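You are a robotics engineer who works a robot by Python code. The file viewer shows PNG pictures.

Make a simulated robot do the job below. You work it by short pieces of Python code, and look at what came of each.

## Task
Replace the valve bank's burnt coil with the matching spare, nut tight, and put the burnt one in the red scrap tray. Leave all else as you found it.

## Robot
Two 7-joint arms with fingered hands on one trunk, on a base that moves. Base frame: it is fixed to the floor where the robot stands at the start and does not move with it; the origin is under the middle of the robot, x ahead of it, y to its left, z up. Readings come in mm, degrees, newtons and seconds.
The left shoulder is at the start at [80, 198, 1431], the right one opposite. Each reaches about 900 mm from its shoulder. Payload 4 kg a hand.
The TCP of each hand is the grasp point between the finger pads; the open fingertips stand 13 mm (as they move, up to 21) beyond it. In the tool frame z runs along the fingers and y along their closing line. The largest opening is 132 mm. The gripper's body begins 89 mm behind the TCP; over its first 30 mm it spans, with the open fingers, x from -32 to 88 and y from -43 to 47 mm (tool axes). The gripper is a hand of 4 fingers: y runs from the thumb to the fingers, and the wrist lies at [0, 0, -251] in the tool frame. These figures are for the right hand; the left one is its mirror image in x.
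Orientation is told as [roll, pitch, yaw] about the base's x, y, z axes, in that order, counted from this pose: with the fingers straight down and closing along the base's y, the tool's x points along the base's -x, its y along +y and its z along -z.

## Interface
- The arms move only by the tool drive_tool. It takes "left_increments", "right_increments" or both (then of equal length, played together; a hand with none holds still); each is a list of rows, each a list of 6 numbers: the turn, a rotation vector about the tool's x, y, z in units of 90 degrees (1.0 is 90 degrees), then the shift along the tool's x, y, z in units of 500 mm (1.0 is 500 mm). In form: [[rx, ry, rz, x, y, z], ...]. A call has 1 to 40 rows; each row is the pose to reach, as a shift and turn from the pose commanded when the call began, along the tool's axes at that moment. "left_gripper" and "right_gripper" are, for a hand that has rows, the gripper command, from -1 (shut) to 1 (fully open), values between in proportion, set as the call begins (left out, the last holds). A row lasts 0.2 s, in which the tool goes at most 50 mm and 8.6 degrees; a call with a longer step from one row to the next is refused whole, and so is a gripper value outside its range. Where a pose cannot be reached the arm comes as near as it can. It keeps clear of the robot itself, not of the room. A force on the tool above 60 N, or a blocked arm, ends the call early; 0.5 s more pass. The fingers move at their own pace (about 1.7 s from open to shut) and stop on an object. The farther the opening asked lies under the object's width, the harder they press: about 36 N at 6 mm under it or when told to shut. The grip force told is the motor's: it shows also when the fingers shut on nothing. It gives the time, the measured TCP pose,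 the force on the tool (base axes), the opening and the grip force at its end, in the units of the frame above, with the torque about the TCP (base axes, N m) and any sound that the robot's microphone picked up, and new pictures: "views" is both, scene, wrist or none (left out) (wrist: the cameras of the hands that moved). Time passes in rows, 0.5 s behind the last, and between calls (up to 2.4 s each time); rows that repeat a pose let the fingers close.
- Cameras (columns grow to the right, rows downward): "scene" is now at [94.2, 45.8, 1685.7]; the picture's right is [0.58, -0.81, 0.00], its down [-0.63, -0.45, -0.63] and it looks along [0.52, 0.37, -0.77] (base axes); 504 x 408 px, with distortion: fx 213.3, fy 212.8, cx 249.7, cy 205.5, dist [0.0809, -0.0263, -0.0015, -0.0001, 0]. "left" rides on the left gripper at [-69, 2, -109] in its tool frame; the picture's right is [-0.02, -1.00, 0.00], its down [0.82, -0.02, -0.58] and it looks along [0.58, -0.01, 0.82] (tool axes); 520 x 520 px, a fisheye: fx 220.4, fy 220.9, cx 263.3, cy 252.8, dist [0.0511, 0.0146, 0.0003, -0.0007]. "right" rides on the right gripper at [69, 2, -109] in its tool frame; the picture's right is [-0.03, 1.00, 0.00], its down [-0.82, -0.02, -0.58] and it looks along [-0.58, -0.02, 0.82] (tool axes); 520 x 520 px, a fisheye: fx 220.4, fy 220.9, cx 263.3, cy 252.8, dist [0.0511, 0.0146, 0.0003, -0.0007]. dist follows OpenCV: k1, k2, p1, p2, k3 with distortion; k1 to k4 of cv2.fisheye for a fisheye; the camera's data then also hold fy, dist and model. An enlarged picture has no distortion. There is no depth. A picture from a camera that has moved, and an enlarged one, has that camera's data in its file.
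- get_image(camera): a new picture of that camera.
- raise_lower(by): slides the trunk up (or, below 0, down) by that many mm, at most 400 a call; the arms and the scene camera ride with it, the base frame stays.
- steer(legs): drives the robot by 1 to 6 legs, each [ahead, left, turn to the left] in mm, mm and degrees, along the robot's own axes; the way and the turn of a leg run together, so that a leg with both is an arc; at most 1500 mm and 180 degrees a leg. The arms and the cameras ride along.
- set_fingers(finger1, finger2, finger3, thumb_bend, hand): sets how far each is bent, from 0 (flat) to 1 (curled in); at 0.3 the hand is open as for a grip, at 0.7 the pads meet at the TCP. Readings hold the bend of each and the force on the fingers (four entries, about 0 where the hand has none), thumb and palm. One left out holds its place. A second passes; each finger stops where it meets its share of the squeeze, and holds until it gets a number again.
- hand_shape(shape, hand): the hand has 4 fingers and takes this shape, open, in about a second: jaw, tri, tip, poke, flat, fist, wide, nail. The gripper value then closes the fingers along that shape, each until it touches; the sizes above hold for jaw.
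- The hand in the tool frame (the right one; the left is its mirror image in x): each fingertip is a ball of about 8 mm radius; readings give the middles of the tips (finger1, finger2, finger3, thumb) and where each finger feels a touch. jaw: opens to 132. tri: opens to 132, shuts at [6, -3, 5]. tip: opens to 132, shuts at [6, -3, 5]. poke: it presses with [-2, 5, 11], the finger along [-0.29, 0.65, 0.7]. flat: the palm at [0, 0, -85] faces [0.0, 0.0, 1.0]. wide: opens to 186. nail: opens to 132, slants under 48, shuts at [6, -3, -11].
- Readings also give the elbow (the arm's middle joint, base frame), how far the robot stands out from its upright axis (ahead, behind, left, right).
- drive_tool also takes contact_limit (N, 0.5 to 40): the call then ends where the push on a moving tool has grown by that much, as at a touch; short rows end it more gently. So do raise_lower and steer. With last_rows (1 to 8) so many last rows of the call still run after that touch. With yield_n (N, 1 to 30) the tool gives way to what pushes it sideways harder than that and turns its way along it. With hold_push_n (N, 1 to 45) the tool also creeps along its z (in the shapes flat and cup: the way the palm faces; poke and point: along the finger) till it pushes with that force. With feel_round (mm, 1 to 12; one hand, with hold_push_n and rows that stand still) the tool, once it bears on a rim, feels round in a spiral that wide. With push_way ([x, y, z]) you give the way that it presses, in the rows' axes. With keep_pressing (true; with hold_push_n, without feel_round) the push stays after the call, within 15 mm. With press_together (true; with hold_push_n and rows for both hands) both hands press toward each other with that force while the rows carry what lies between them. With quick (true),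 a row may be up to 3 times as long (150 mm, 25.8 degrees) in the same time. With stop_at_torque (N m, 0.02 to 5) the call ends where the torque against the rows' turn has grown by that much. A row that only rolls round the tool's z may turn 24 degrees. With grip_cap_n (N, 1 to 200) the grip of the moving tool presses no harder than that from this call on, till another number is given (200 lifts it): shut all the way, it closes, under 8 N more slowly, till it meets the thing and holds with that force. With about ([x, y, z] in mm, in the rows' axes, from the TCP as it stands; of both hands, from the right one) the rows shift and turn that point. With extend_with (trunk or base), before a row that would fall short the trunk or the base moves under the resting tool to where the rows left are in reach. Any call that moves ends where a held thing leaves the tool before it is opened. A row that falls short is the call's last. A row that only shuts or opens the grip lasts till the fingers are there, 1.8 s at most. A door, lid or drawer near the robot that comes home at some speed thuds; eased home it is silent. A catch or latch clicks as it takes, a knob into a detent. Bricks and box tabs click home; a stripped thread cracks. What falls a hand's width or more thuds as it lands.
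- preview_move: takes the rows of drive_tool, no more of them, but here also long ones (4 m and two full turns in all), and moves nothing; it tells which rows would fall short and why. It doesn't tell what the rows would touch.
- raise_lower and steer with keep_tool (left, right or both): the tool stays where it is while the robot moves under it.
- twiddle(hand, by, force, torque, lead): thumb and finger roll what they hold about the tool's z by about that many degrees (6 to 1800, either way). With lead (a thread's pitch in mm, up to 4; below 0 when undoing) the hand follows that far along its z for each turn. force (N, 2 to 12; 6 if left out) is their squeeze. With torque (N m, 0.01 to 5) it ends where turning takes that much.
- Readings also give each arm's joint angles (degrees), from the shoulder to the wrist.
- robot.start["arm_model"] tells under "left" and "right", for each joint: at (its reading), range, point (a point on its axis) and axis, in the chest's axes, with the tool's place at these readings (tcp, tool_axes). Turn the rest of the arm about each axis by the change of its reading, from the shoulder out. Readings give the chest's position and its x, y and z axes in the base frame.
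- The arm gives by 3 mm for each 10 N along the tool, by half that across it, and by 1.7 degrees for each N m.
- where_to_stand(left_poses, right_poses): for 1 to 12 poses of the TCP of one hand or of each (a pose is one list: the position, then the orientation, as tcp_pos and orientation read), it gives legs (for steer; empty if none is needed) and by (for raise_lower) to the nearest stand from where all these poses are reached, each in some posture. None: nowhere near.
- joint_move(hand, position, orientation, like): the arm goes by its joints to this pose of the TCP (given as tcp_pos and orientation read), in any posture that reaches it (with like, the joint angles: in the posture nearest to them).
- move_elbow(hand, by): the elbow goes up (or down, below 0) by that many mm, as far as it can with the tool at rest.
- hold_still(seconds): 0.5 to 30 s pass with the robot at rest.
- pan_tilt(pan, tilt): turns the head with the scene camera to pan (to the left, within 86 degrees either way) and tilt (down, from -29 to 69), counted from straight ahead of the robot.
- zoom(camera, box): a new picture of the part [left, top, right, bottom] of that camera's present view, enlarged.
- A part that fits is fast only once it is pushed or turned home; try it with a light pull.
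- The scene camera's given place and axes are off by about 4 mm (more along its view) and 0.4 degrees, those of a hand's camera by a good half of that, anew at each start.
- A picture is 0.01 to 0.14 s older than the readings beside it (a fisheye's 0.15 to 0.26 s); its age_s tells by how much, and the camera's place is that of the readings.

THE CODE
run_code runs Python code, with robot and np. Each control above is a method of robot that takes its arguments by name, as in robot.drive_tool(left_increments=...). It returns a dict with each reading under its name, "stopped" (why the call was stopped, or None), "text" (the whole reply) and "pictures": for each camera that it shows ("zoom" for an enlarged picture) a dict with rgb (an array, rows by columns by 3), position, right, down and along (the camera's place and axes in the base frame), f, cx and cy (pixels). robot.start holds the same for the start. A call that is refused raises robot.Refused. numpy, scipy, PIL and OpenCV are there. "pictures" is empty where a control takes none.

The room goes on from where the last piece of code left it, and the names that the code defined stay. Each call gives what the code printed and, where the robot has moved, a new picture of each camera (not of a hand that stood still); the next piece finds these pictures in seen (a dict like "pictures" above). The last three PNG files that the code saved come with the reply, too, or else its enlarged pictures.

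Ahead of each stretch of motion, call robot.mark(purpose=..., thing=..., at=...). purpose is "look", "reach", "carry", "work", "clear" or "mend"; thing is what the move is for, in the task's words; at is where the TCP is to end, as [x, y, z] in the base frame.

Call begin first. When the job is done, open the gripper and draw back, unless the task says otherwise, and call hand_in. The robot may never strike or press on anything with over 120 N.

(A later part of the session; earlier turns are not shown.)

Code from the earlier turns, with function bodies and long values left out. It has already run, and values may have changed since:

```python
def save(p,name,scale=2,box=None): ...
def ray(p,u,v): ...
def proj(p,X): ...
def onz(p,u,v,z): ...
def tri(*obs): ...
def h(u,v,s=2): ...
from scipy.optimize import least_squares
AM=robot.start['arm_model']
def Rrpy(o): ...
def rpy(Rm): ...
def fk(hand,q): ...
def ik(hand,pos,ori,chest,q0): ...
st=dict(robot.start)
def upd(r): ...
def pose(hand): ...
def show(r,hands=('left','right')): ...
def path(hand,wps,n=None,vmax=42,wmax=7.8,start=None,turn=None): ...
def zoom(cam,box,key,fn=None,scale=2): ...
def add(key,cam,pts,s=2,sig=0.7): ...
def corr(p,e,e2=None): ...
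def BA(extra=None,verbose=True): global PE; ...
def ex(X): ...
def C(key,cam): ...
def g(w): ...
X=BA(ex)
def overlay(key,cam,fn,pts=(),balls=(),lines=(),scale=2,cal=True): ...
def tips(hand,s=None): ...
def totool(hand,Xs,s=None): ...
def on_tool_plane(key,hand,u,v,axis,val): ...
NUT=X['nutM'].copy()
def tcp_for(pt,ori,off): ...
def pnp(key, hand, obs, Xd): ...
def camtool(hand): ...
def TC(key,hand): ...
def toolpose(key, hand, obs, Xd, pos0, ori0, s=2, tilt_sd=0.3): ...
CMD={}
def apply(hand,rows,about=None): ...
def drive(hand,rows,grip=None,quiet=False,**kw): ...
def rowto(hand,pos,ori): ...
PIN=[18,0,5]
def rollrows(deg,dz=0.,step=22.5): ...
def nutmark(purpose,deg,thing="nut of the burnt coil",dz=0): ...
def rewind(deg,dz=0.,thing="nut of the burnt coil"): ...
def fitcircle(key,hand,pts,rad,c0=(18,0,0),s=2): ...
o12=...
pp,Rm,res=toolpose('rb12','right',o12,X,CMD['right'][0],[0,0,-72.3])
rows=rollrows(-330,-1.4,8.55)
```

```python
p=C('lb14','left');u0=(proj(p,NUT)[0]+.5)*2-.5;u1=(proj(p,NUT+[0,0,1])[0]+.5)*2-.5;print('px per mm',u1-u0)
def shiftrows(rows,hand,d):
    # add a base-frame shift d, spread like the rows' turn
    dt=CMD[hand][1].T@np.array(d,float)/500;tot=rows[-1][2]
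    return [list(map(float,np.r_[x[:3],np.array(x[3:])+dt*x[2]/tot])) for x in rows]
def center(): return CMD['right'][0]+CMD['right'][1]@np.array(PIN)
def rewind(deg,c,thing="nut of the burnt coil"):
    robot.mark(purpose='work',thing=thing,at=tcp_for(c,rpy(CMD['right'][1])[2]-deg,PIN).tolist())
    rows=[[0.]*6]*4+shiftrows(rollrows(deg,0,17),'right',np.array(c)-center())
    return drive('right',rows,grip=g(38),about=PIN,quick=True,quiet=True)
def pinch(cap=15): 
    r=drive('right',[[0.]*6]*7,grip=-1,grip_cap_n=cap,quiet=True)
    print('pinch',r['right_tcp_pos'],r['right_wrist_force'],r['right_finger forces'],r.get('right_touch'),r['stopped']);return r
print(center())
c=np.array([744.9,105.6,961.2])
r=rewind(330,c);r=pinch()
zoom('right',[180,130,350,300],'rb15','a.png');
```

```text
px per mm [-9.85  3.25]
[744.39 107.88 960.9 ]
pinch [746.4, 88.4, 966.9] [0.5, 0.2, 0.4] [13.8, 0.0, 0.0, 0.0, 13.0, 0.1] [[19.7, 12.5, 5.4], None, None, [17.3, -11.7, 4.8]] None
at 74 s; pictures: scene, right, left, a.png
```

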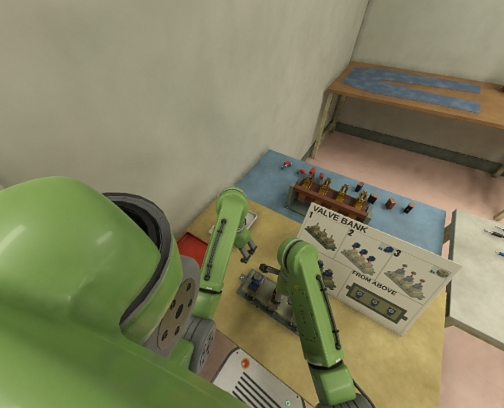

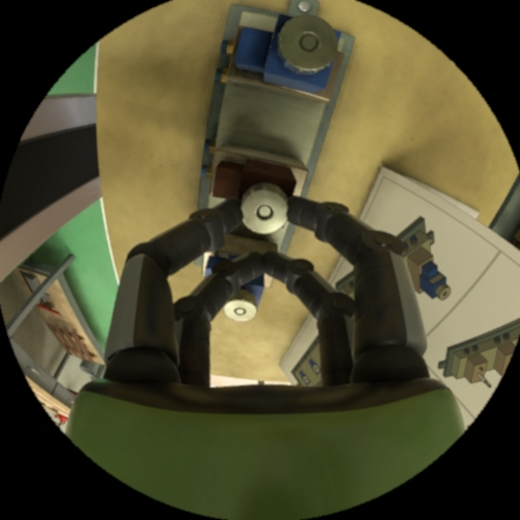

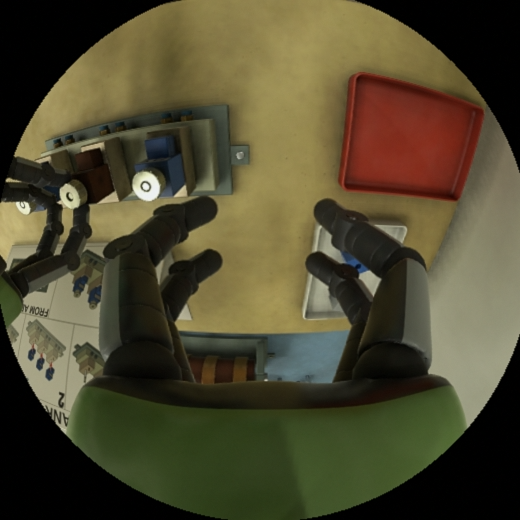

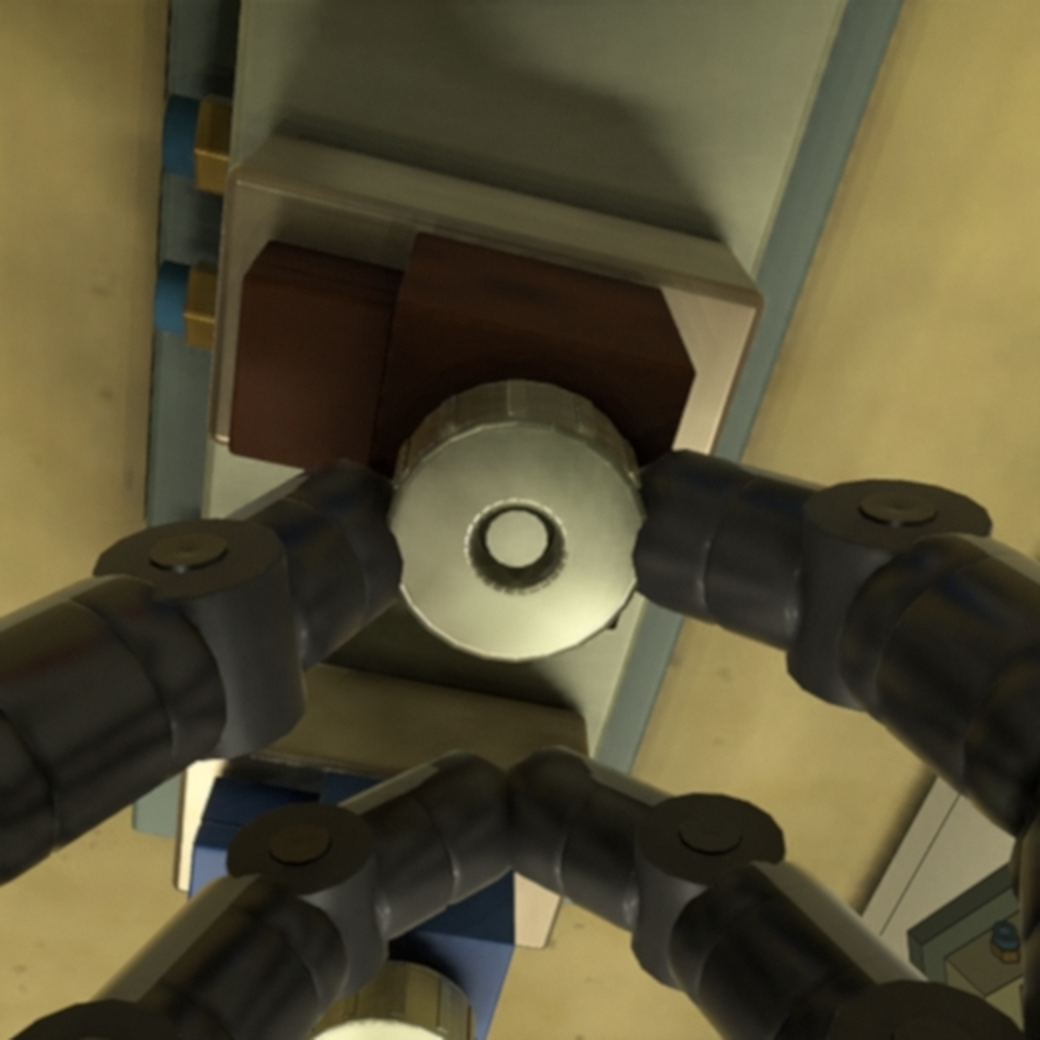

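```python
def stroke(deg,dz,thing="nut of the burnt coil",**kw):
    nutmark('work',deg,thing,dz)
    r=drive('right',rollrows(deg,dz,8.55),about=PIN,quiet=True,**kw)
    print('stroke',r['right_tcp_pos'],r['right_orientation'],'F',r['right_wrist_force'],'M',r['right_moment'],r['right_finger forces'],r.get('right_touch'),r['stopped'],[l for l in r['text'].split('\n') if 'sound' in l or 'heard' in l]);return r
r=stroke(-330,-3.0)
zoom('right',[180,130,350,300],'rb16','a.png');zoom('left',[40,165,100,225],'lb16','b.png');
```

```text
stroke [737.8, 88.9, 969.0] [0.2, -0.3, -102.5] F [-1.6, 0.8, -1.6] M [-0.12, 0.01, 0.01] [13.1, 0.0, 0.1, 0.0, 13.5, 0.0] [[18.6, 12.5, 4.7], None, None, [17.3, -11.8, 5.1]] None []
at 83 s; pictures: scene, right, a.png, b.png
```

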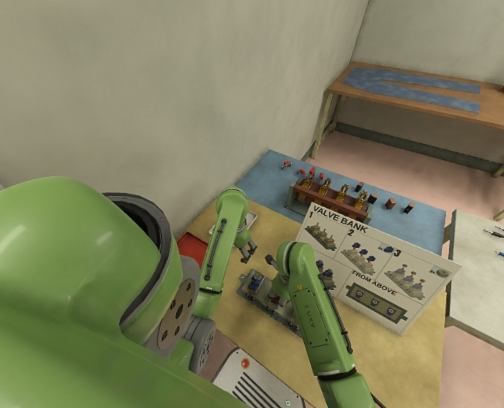

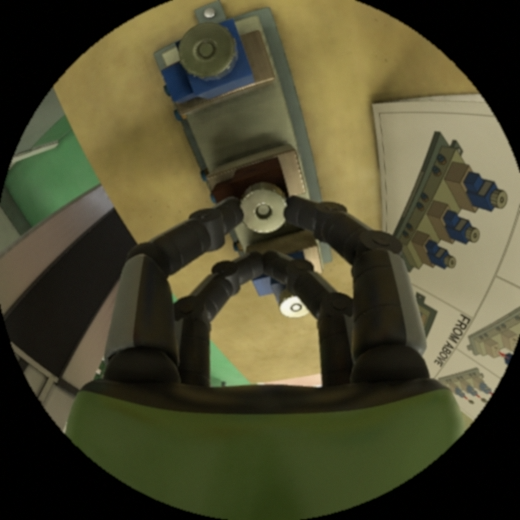

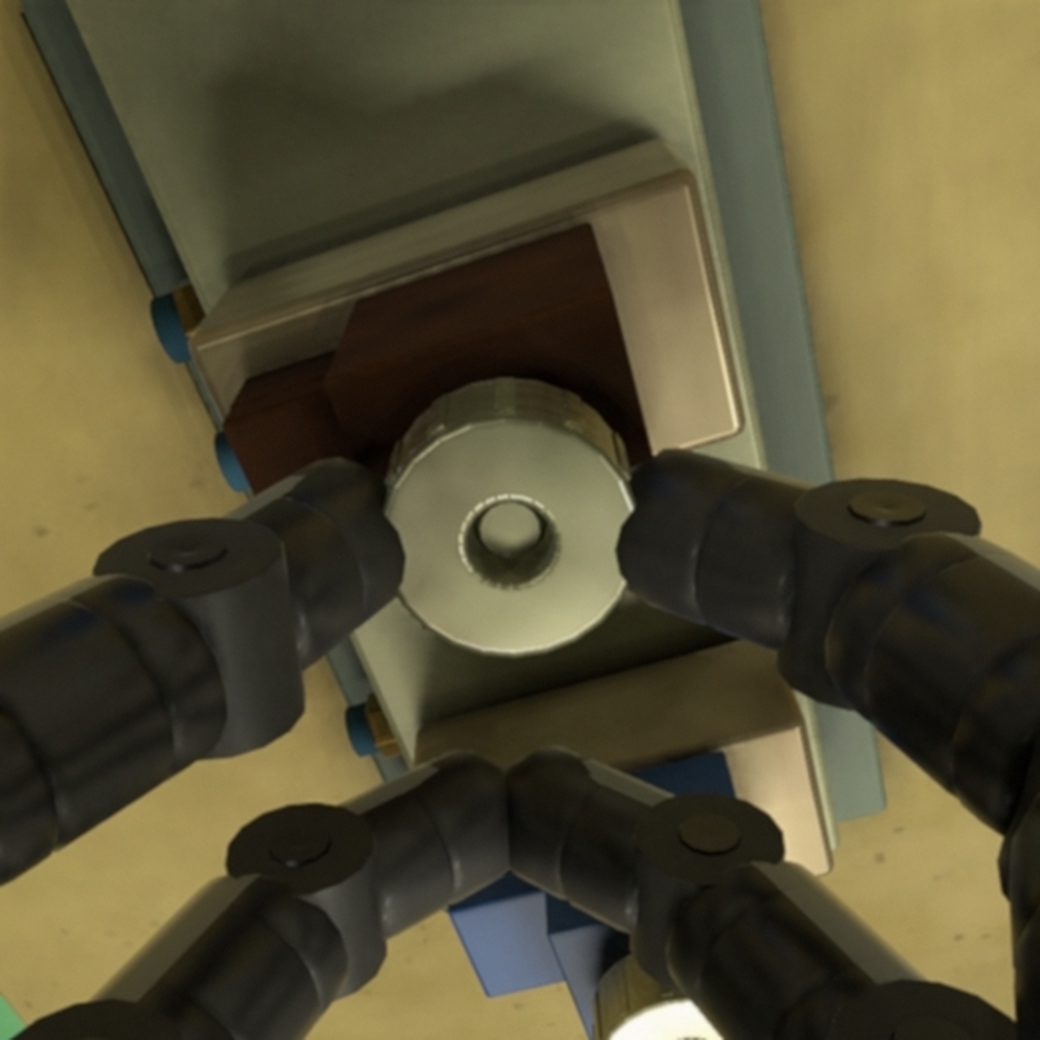

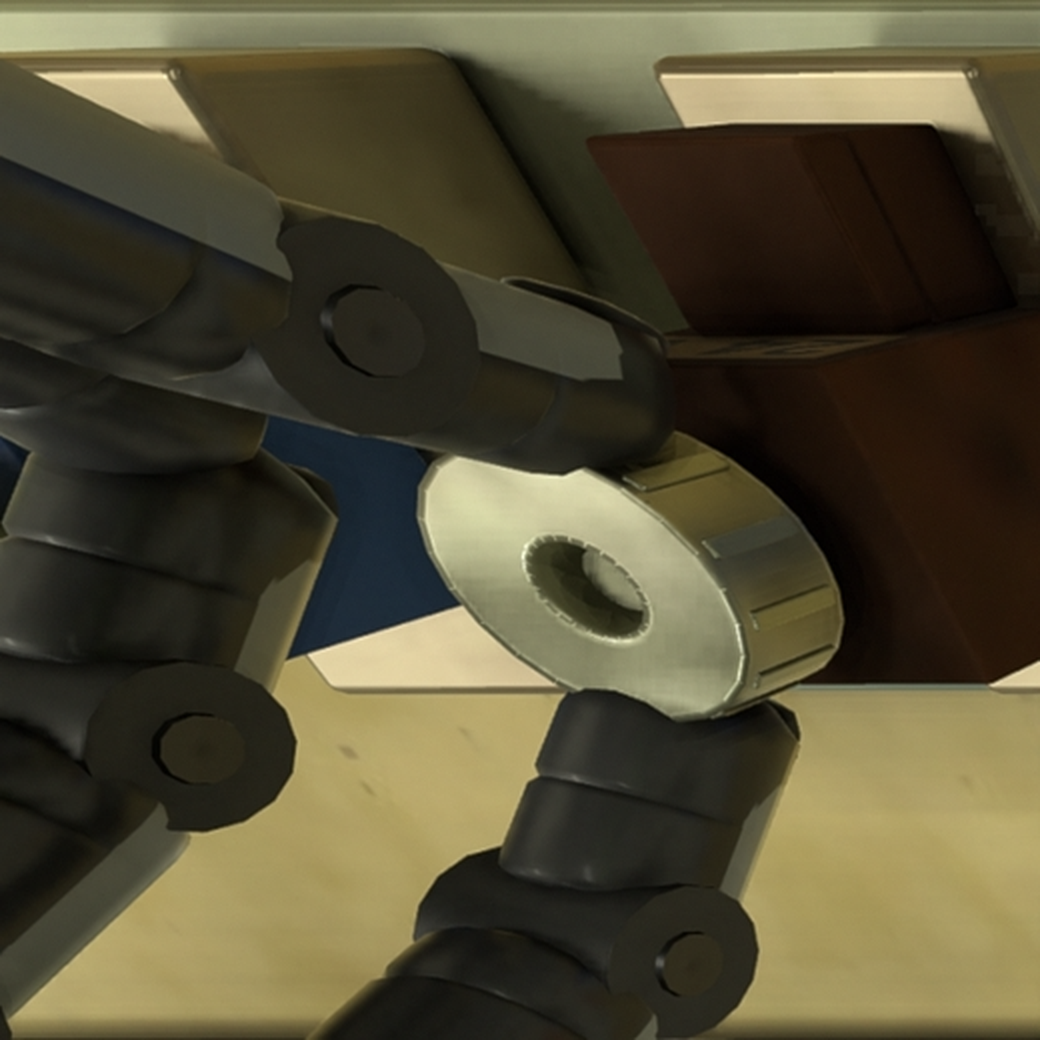

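```python
c=np.array([744.9,105.8,962.0])
r=rewind(330,c);r=pinch();r=stroke(-330,-3.6)
zoom('right',[180,130,350,300],'rb17','a.png');zoom('left',[40,165,100,225],'lb17','b.png');
```

```text
pinch [747.8, 88.6, 965.9] [0.6, 0.9, -0.4] [13.1, 0.1, 0.0, 0.1, 12.8, 0.0] [[17.9, 13.0, 5.0], None, None, [20.1, -10.8, 5.0]] None
stroke [738.6, 88.1, 971.9] [0.2, -0.3, -102.5] F [-0.9, 0.6, -0.9] M [0.01, -0.02, -0.01] [13.5, 0.0, 0.0, 0.0, 13.8, 0.0] [[17.6, 12.3, 4.7], None, None, [19.0, -12.7, 5.1]] None []
at 100 s; pictures: scene, right, a.png, b.png
```

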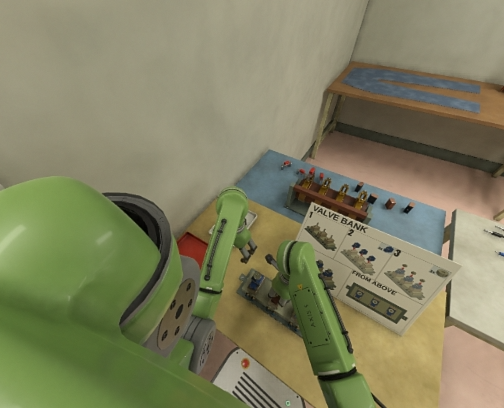

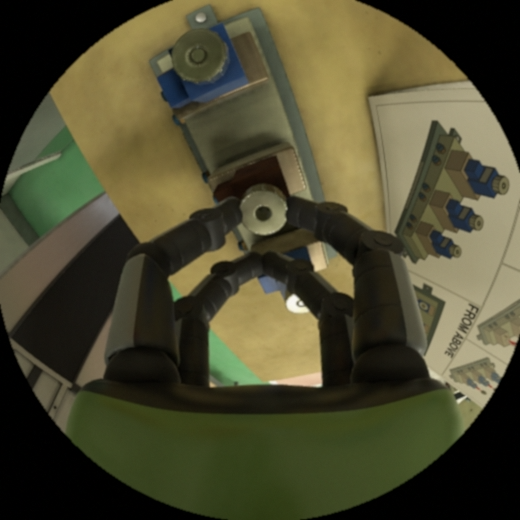

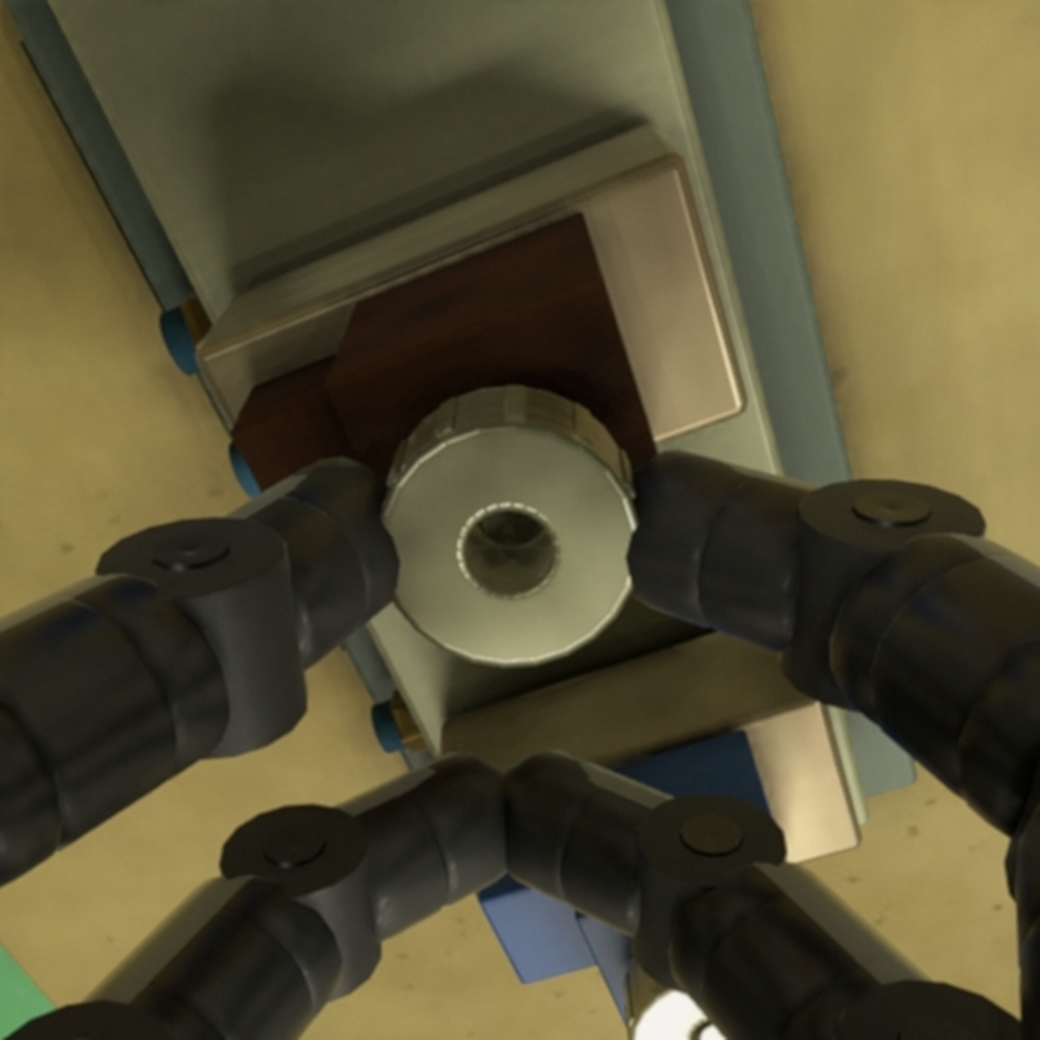

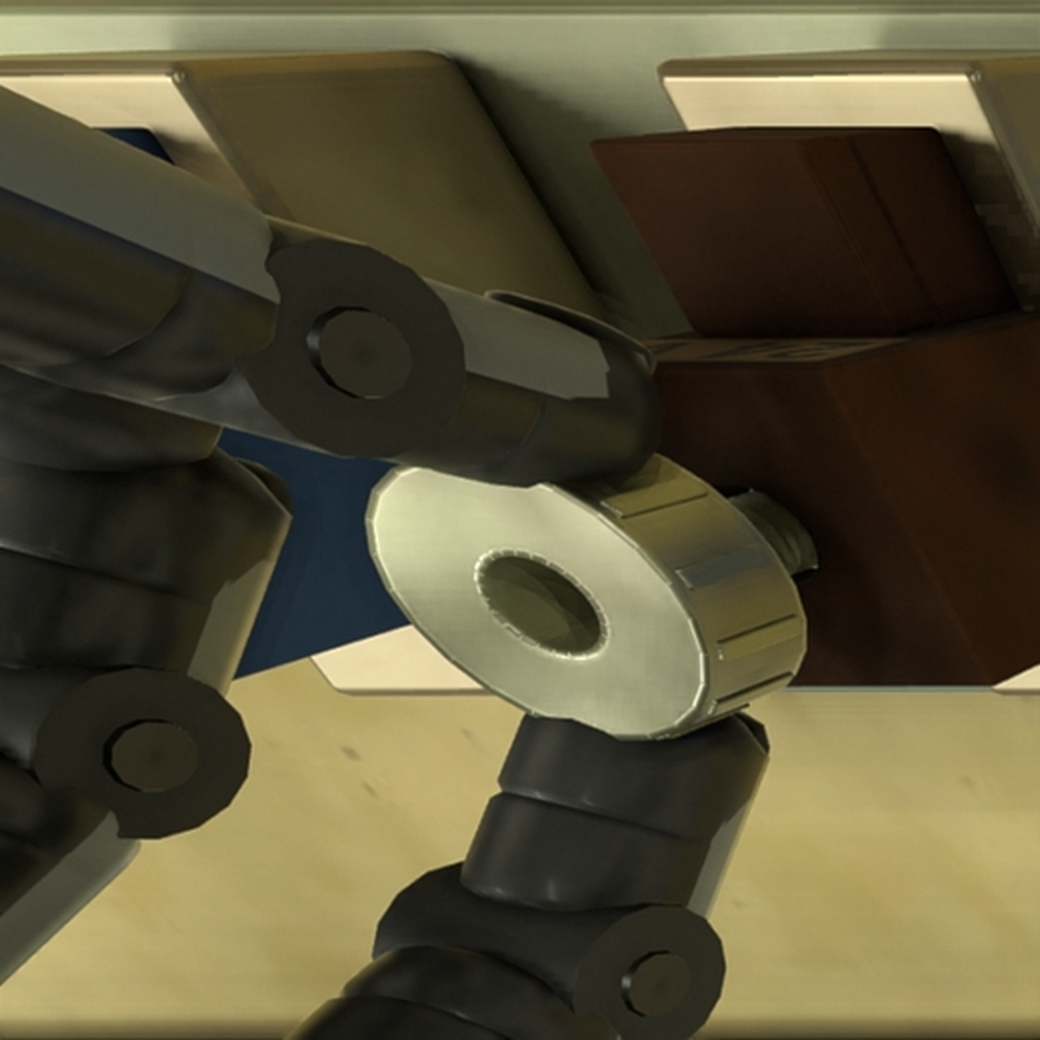

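```python
NUTOFF=(CMD['right'][0].copy(),CMD['right'][1].copy());NUTOFF_read=dict(st);print(NUTOFF[0],st['right_joint angles'])
CMD['left']=pose('left');print(CMD['left'][0],rpy(CMD['left'][1]))
LP=[-18,0,5]
p0=CMD['right'][0]
Rr=path('right',[(p0+[0,0,10],None),(p0+[0,0,24],None),(p0+[0,-40,45],None),([735,-115,1025],None)],vmax=18,start=CMD['right'])
tl=tcp_for([NUT[0],NUT[1],1000],183.3,LP)
n=len(Rr);Lr=[[0.]*6]*5+path('left',[(tl,183.3)],n=n-4,start=CMD['left']);Rr+=[Rr[-1]]
Lr+=[Lr[-1]]*2;Rr+=[Rr[-1]]*2
print(len(Lr),len(Rr),robot.preview_move(left_increments=Lr,right_increments=Rr)['text'])
```

```text
[741.07  88.21 970.6 ] [-48.9, -28.8, 82.7, 44.5, 137.7, 121.9, -160.8]
[ 753.8  287.8 1017.2] [  -0.4    0.  -178.3]
19 19 right hand would fall short: row 7, 8, 9, 10, 11, 12, 13, 14, 15, 16, 17, 18, 19 (row 7: joint 3, 7 at its end (1 is at the shoulder); short by 9.0 mm and 0.0 degrees; another posture of the arm reaches the last pose; with extend_with the robot looks for a place from which the rows are in reach)
left fingertips at the last pose, as now bent (base frame): [[746.0, 72.0, 997.0], [782.0, 75.0, 997.0], [778.0, 144.0, 997.0], [742.0, 142.0, 997.0]]
right fingertips at the last pose, as now bent (base frame): [[751.0, -101.0, 1022.0], [730.0, -133.0, 1022.0], [720.0, -131.0, 1023.0], [718.0, -93.0, 1022.0]]
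at 100 s; pictures: scene
```

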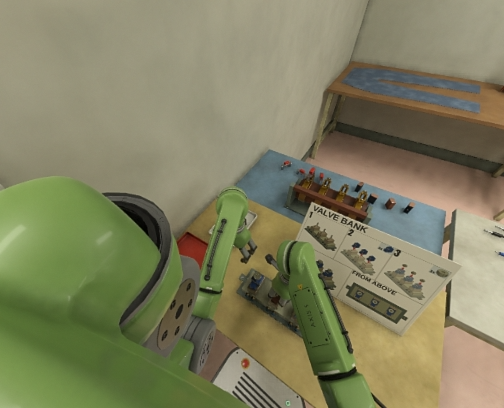

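```python
Rr=path('right',[(p0+[0,0,10],None),(p0+[0,0,24],None),(p0+[0,-45,50],228),([742,-105,1040],93.3)],vmax=16,wmax=8,start=CMD['right'])
n=len(Rr);Lr=[[0.]*6]*(n-13)+path('left',[(tl,183.3)],n=13,start=CMD['left'])
Lr+=[Lr[-1]]*2;Rr+=[Rr[-1]]*2
print(np.array(Rr)[:,2:]*[90,500,500,500])
print(len(Lr),len(Rr),robot.preview_move(left_increments=Lr,right_increments=Rr)['text'])
```

```text
[[   0.      0.      0.     -5.19]
 [   0.      0.      0.    -16.01]
 [   0.33   -0.52    0.11  -26.95]
 [   4.4    -6.86    1.5   -34.68]
 [  11.63  -17.94    3.91  -41.18]
 [  20.16  -30.66    6.68  -46.21]
 [  28.14  -41.91    9.14  -49.51]
 [  34.69  -50.39   10.99  -51.43]
 [  41.18  -58.66   12.8   -53.2 ]
 [  47.66  -66.85   14.6   -54.88]
 [  54.15  -74.96   16.38  -56.47]
 [  60.64  -82.96   18.15  -57.96]
 [  67.12  -90.85   19.89  -59.36]
 [  73.61  -98.62   21.62  -60.66]
 [  80.09 -106.25   23.32  -61.88]
 [  86.58 -113.75   24.99  -63.  ]
 [  93.06 -121.08   26.63  -64.03]
 [  99.55 -128.26   28.24  -64.97]
 [ 106.03 -135.25   29.82  -65.81]
 [ 112.52 -142.06   31.36  -66.57]
 [ 119.   -148.68   32.86  -67.24]
 [ 125.49 -155.09   34.32  -67.81]
 [ 131.97 -161.27   35.74  -68.3 ]
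 [ 138.46 -167.23   37.11  -68.7 ]
 [ 144.94 -172.96   38.43  -69.  ]
 [ 151.43 -178.43   39.7   -69.22]
 [ 157.91 -183.64   40.91  -69.36]
 [ 162.24 -186.96   41.69  -69.4 ]
 [ 164.4  -188.58   42.07  -69.4 ]
 [ 164.4  -188.58   42.07  -69.4 ]
 [ 164.4  -188.58   42.07  -69.4 ]]
31 31 every row is in reach
left fingertips at the last pose, as now bent (base frame): [[746.0, 72.0, 997.0], [782.0, 75.0, 997.0], [778.0, 144.0, 997.0], [742.0, 142.0, 997.0]]
right fingertips at the last pose, as now bent (base frame): [[722.0, -123.0, 1037.0], [734.0, -87.0, 1037.0], [744.0, -86.0, 1038.0], [756.0, -122.0, 1037.0]]
at 100 s; pictures: scene
```

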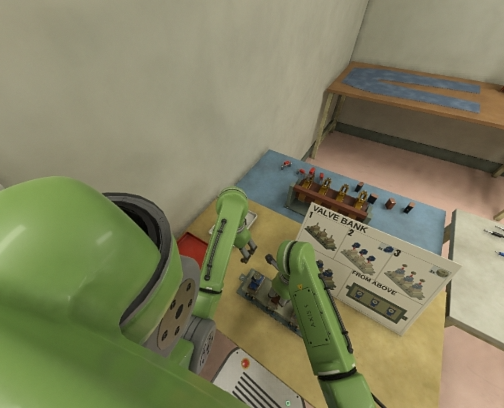

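```python
def drive2(Lr,Rr,quiet=False,**kw):
    r=upd(robot.drive_tool(left_increments=Lr,right_increments=Rr,**kw));apply('left',Lr);apply('right',Rr)
    if not quiet: show(r);print('  cmd',CMD['left'][0],CMD['right'][0])
    return r
robot.mark(purpose='carry',thing="nut of the burnt coil (held aside; left hand comes to the burnt coil)",at=[742,-105,1040])
r=drive2(Lr,Rr)
zoom('left',[180,120,350,290],'lb18','a.png');zoom('right',[200,280,330,390],'rb18','b.png');zoom('right',[180,130,350,300],'rn18','c.png');
```

```text
t 104.6 stopped: stopped in row 19 (left hand): the arm was blocked (arm near the robot's body); the commanded pose is now the measured one
  left [754.3, 275.5, 1015.5] [-0.4, 0.0, -178.3] F [-0.1, -0.8, 0.7] M [0.0, 0.0, 0.02] w 53.4 g 0.0
    tips [[-17.6, 35.3, 5.6], [17.6, 34.8, 5.7], [17.9, -35.8, 5.2], [-17.3, -34.9, 4.8]] ff [0.0, 0.0, 0.0, 0.0, 0.0, 0.1] q [16.3, -41.6, 65.6, 92.1, 67.3, -156.7, -36.9]
  right [737.5, -38.8, 1037.1] [0.2, 0.2, 161.8] F [-0.1, 0.0, -0.1] M [0.0, 0.01, 0.03] w 12.5 g 14.9
    tips [[18.1, 18.2, 5.3], [-18.0, 2.9, 4.5], [-18.1, -7.2, 4.2], [17.6, -16.2, 3.9]] ff [14.1, 0.0, 0.0, 0.0, 14.1, 0.0] q [-32.6, -48.3, 85.0, 75.8, 119.7, 147.6, -99.5]
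  | right_touch: [[18.0, 12.9, 5.4], -, -, [19.3, -11.6, 5.8]]
  | left joints allow a turn about the tool's z of: [140.0, 0.0]
  | right joints allow a turn about the tool's z of: [280.0, -80.0]
  | stops so far: 1
  | stopped in row 19 (left hand): the arm was blocked (arm near the robot's body); the commanded pose is now the measured one
  cmd [ 761.85  108.9  1005.  ] [ 742. -105. 1040.]
at 105 s; pictures: scene, right, left, a.png, b.png, c.png
```

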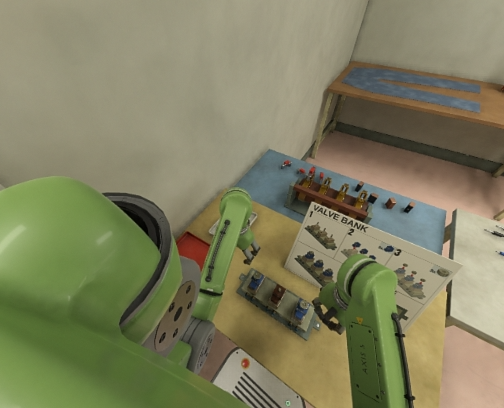

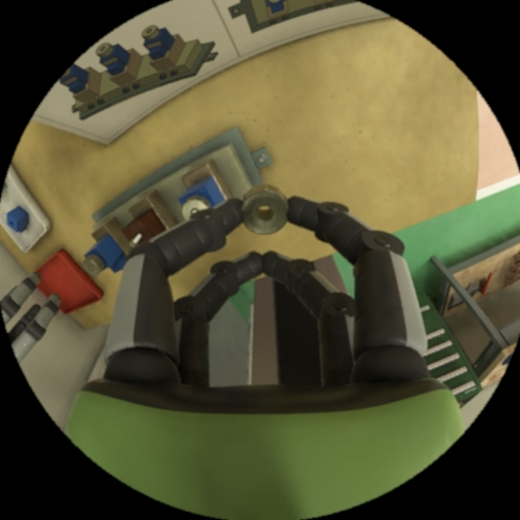

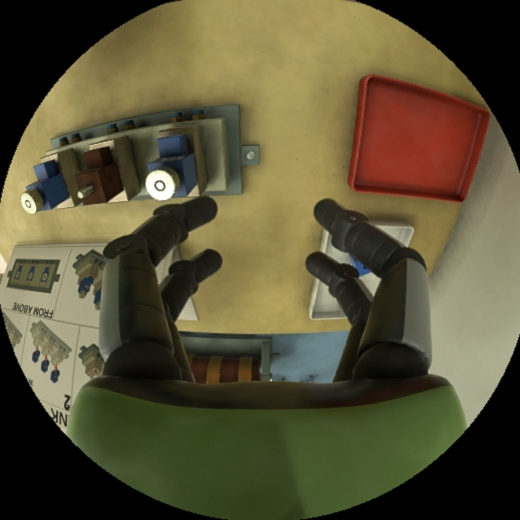

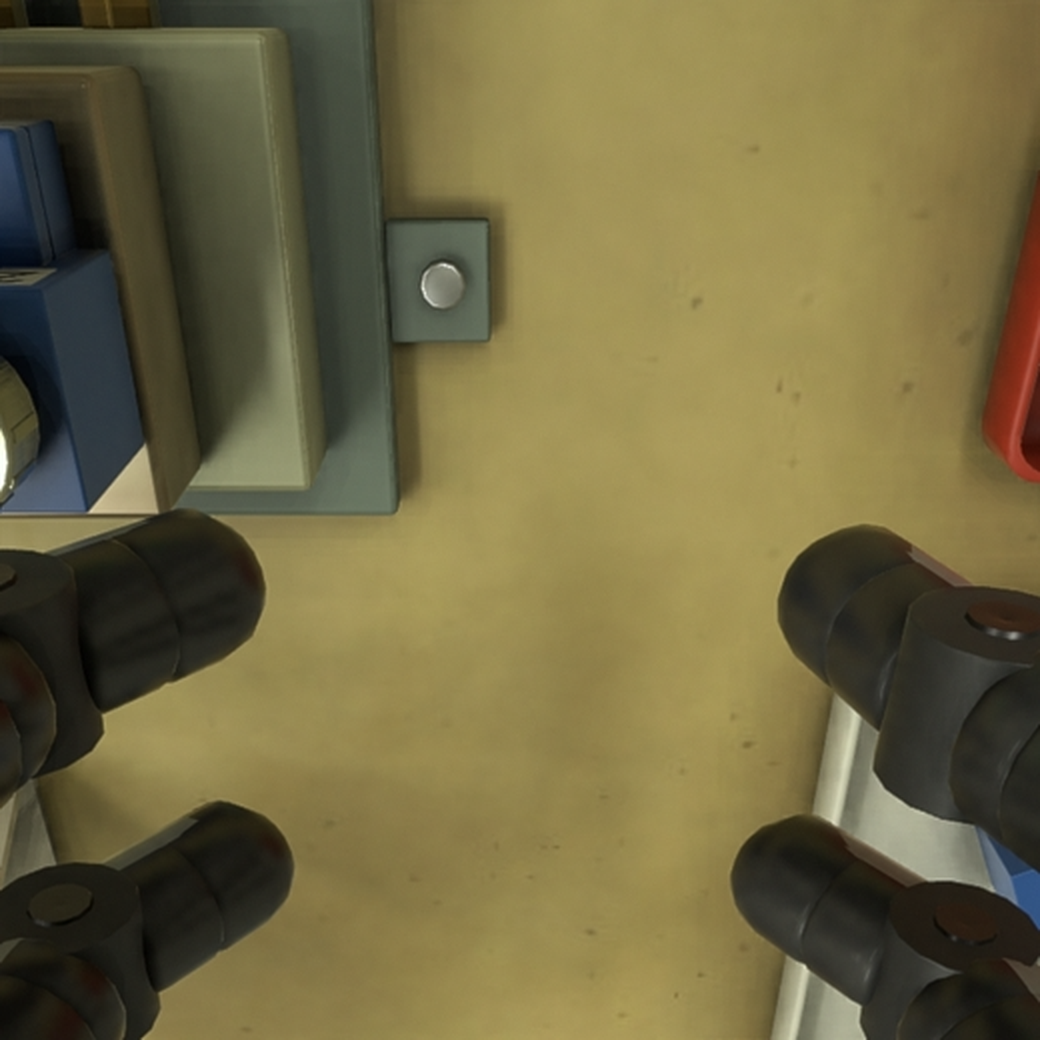

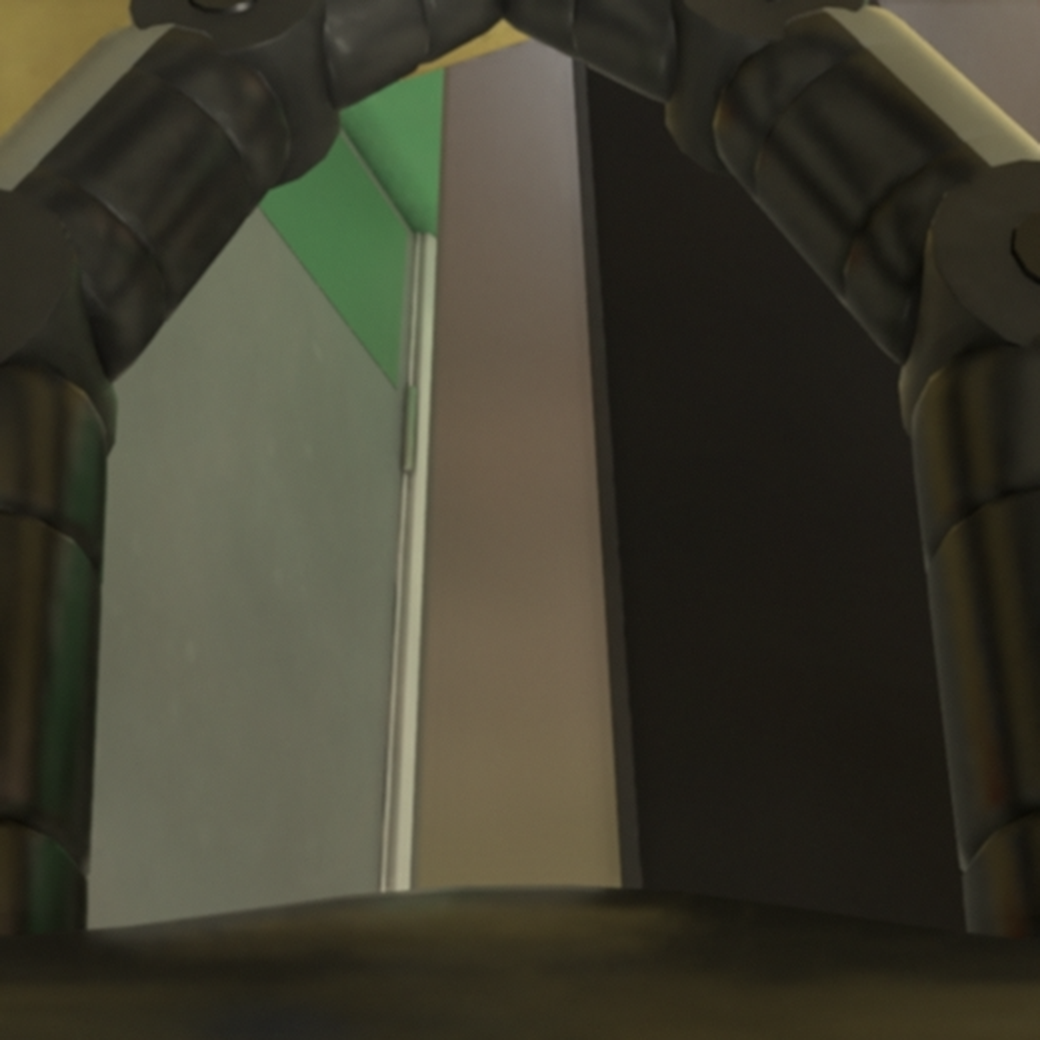

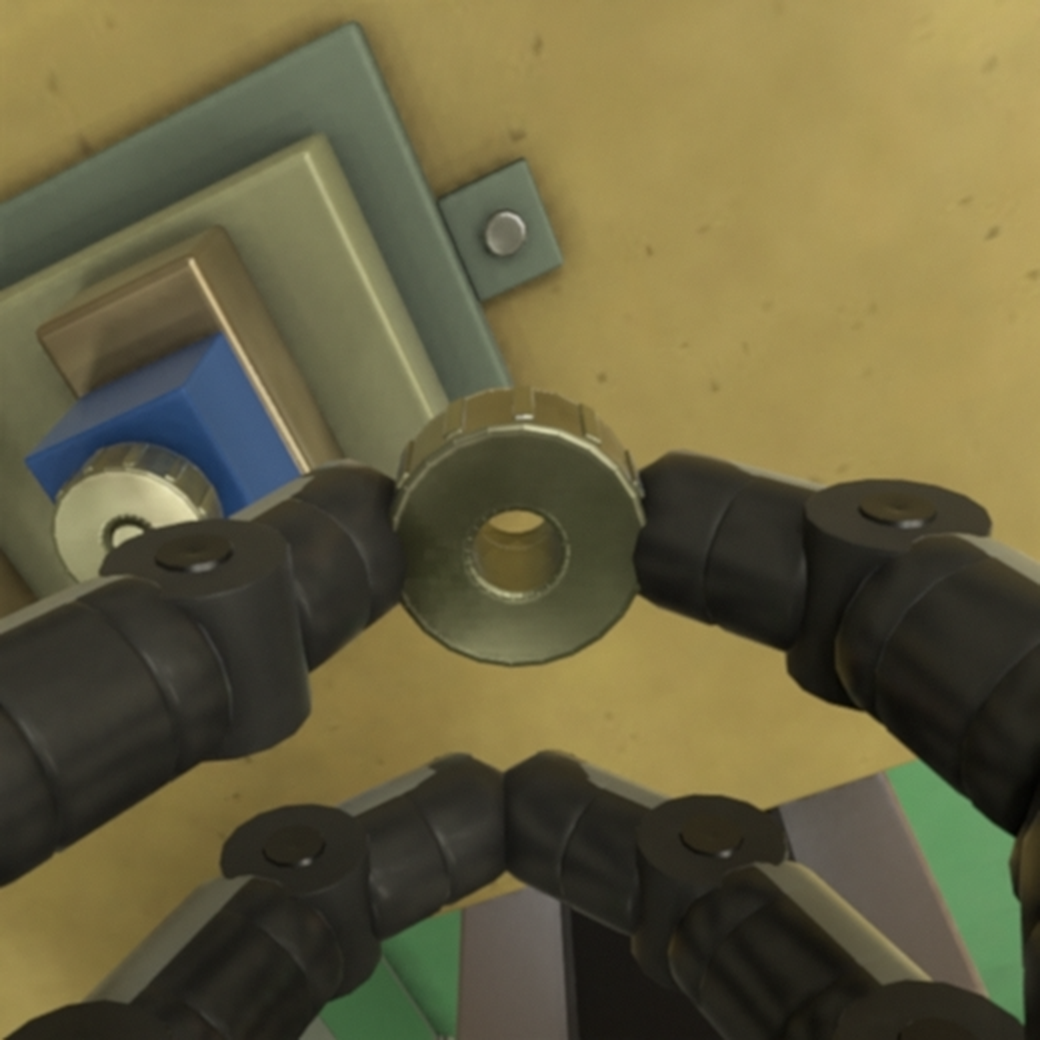

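```python
CMD['left']=pose('left');CMD['right']=pose('right')
print(r['text'])
for q in [st['left_joint angles'],AM['left']['at'],[18.6,-38.9,61.7,93.6,67.9,-157.4,-38.6]]: print(fk('left',q)[2].round(0).tolist())
for w in ([(tl,183.3)],[([790,250,1000],178),(tl,183.3)]):
    rows=path('left',w,start=CMD['left'],vmax=20);print(robot.preview_move(left_increments=rows)['text'])
```

```text
time_s: 104.6
left_tcp_pos: [754.3, 275.5, 1015.5]
left_orientation: [-0.4, 0.0, -178.3]
left_wrist_force: [-0.1, -0.8, 0.7]
left_moment: [0.0, 0.0, 0.02]
left_grip_width: 53.4
left_gripper_force: 0.0
left_shape: jaw
left_bend: [0.54, 0.54, 0.54, 0.54]
left_finger forces: [0.0, 0.0, 0.0, 0.0, 0.0, 0.1]
left_fingertips: [[-17.6, 35.3, 5.6], [17.6, 34.8, 5.7], [17.9, -35.8, 5.2], [-17.3, -34.9, 4.8]]
left_joint angles: [16.3, -41.6, 65.6, 92.1, 67.3, -156.7, -36.9]
left_elbow: [476.0, 195.7, 1166.1]
right_tcp_pos: [737.5, -38.8, 1037.1]
right_orientation: [0.2, 0.2, 161.8]
right_wrist_force: [-0.1, 0.0, -0.1]
right_moment: [0.0, 0.01, 0.03]
right_grip_width: 12.5
right_gripper_force: 14.9
right_shape: tip
right_bend: [0.64, 0.72, 0.71, 0.64]
right_finger forces: [14.1, 0.0, 0.0, 0.0, 14.1, 0.0]
right_fingertips: [[18.1, 18.2, 5.3], [-18.0, 2.9, 4.5], [-18.1, -7.2, 4.2], [17.6, -16.2, 3.9]]
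right_touch: [[18.0, 12.9, 5.4], -, -, [19.3, -11.6, 5.8]]
right_joint angles: [-32.6, -48.3, 85.0, 75.8, 119.7, 147.6, -99.5]
right_elbow: [485.5, -198.0, 1204.9]
left joints allow a turn about the tool's z of: [140.0, 0.0]
right joints allow a turn about the tool's z of: [280.0, -80.0]
trunk travel left (down, up): [-839.0, 1.0]
robot x, y, heading: [404.2, -0.5, -0.2]
stands out: [427.0, 275.0, 347.0, 344.0]
chest position: [404.7, -0.5, 1428.8]
chest axes: [[1.0, -0.004, -0.001], [0.004, 1.0, -0.0007], [0.001, 0.0007, 1.0]]
head pan, tilt: [35.5, 50.7]
stops so far: 1
stopped in row 19 (left hand): the arm was blocked (arm near the robot's body); the commanded pose is now the measured one
[[79.0, 197.0, 100.0], [79.0, 197.0, 0.0], [-28.0, 165.0, -125.0], [69.0, 194.0, -264.0], [169.0, 223.0, -253.0], [347.0, 275.0, -162.0], [347.0, 276.0, -232.0]]
[[79.0, 197.0, 100.0], [79.0, 197.0, 0.0], [-9.0, 134.0, -128.0], [48.0, 175.0, -285.0], [133.0, 235.0, -290.0], [294.0, 349.0, -227.0], [294.0, 349.0, -297.0]]
[[79.0, 197.0, 100.0], [79.0, 197.0, 0.0], [-21.0, 163.0, -131.0], [72.0, 195.0, -271.0], [170.0, 228.0, -260.0], [346.0, 287.0, -168.0], [346.0, 287.0, -238.0]]
left hand would fall short: row 2 (row 2: the arm would meet the robot's body; short by 8.0 mm and 0.0 degrees; another posture of the arm reaches the last pose; with extend_with the robot looks for a place from which the rows are in reach)
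left fingertips at the last pose, as now bent (base frame): [[746.0, 73.0, 1000.0], [782.0, 75.0, 1000.0], [778.0, 145.0, 1000.0], [742.0, 143.0, 1000.0]]
every row is in reach
left fingertips at the last pose, as now bent (base frame): [[746.0, 73.0, 1000.0], [782.0, 75.0, 1000.0], [778.0, 145.0, 1000.0], [742.0, 143.0, 1000.0]]
at 105 s; pictures: scene
```

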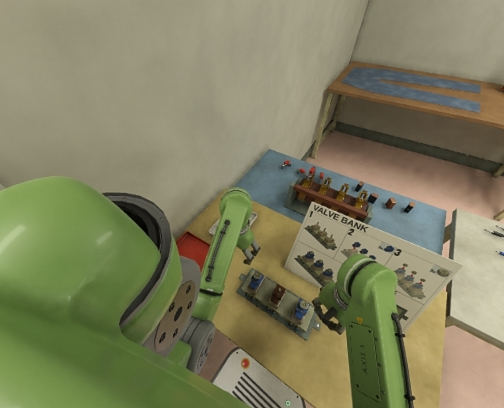

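```python
Lr=path('left',[([792,245,1008],181),([785,170,1005],183),(tl,183.3)],start=CMD['left'],vmax=20)
Rr=path('right',[([742,-105,1040],93.3)],start=CMD['right'],n=max(11,len(Lr)-1))
n=max(len(Lr),len(Rr))+2;Lr+=[Lr[-1]]*(n-len(Lr));Rr+=[Rr[-1]]*(n-len(Rr))
t=robot.preview_move(left_increments=Lr,right_increments=Rr)['text'];print(n,t)
if t.startswith('every'):
    robot.mark(purpose='reach',thing="burnt coil",at=tl.tolist())
    r=drive2(Lr,Rr)
    zoom('left',[180,120,350,290],'lb18','a.png');zoom('right',[200,280,330,390],'rb18','b.png')
```

```text
14 every row is in reach
left fingertips at the last pose, as now bent (base frame): [[746.0, 73.0, 1000.0], [782.0, 75.0, 1000.0], [778.0, 145.0, 1000.0], [742.0, 143.0, 1000.0]]
right fingertips at the last pose, as now bent (base frame): [[725.0, -124.0, 1037.0], [738.0, -87.0, 1037.0], [748.0, -87.0, 1038.0], [759.0, -122.0, 1037.0]]
t 108.3 stopped: None
  left [761.9, 110.6, 1005.7] [-0.1, 0.0, -176.7] F [-0.2, -0.2, 0.4] M [0.0, 0.0, -0.01] w 53.4 g 0.1
    tips [[-17.6, 35.3, 5.6], [17.6, 34.8, 5.7], [17.9, -35.8, 5.2], [-17.3, -34.9, 4.8]] ff [0.1, 0.0, 0.1, 0.0, 0.0, 0.1] q [-17.4, -45.8, 74.2, 81.9, 55.9, -142.8, -13.1]
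  right [741.4, -104.4, 1041.7] [-0.1, 0.3, 93.6] F [-0.6, 0.2, 0.6] M [0.01, -0.01, -0.02] w 12.4 g 14.7
    tips [[18.1, 18.2, 5.3], [-18.0, 2.9, 4.5], [-18.1, -7.2, 4.2], [17.6, -16.2, 3.9]] ff [14.3, 0.1, 0.0, 0.1, 14.3, 0.0] q [-20.5, -50.1, 78.5, 87.1, 113.6, 155.0, -49.5]
  | left_mean force: [-0.1, -0.03, 0.19]
  | right_mean force: [0.13, -0.13, -0.18]
  | right_touch: [[18.2, 13.6, 4.3], -, -, [19.4, -11.8, 5.0]]
  | left joints allow a turn about the tool's z of: [170.0, -190.0]
  | right joints allow a turn about the tool's z of: [230.0, -130.0]
  | stops so far: 1
  cmd [ 761.85  108.9  1005.  ] [ 742. -105. 1040.]
at 108 s; pictures: scene, right, left, a.png, b.png
```

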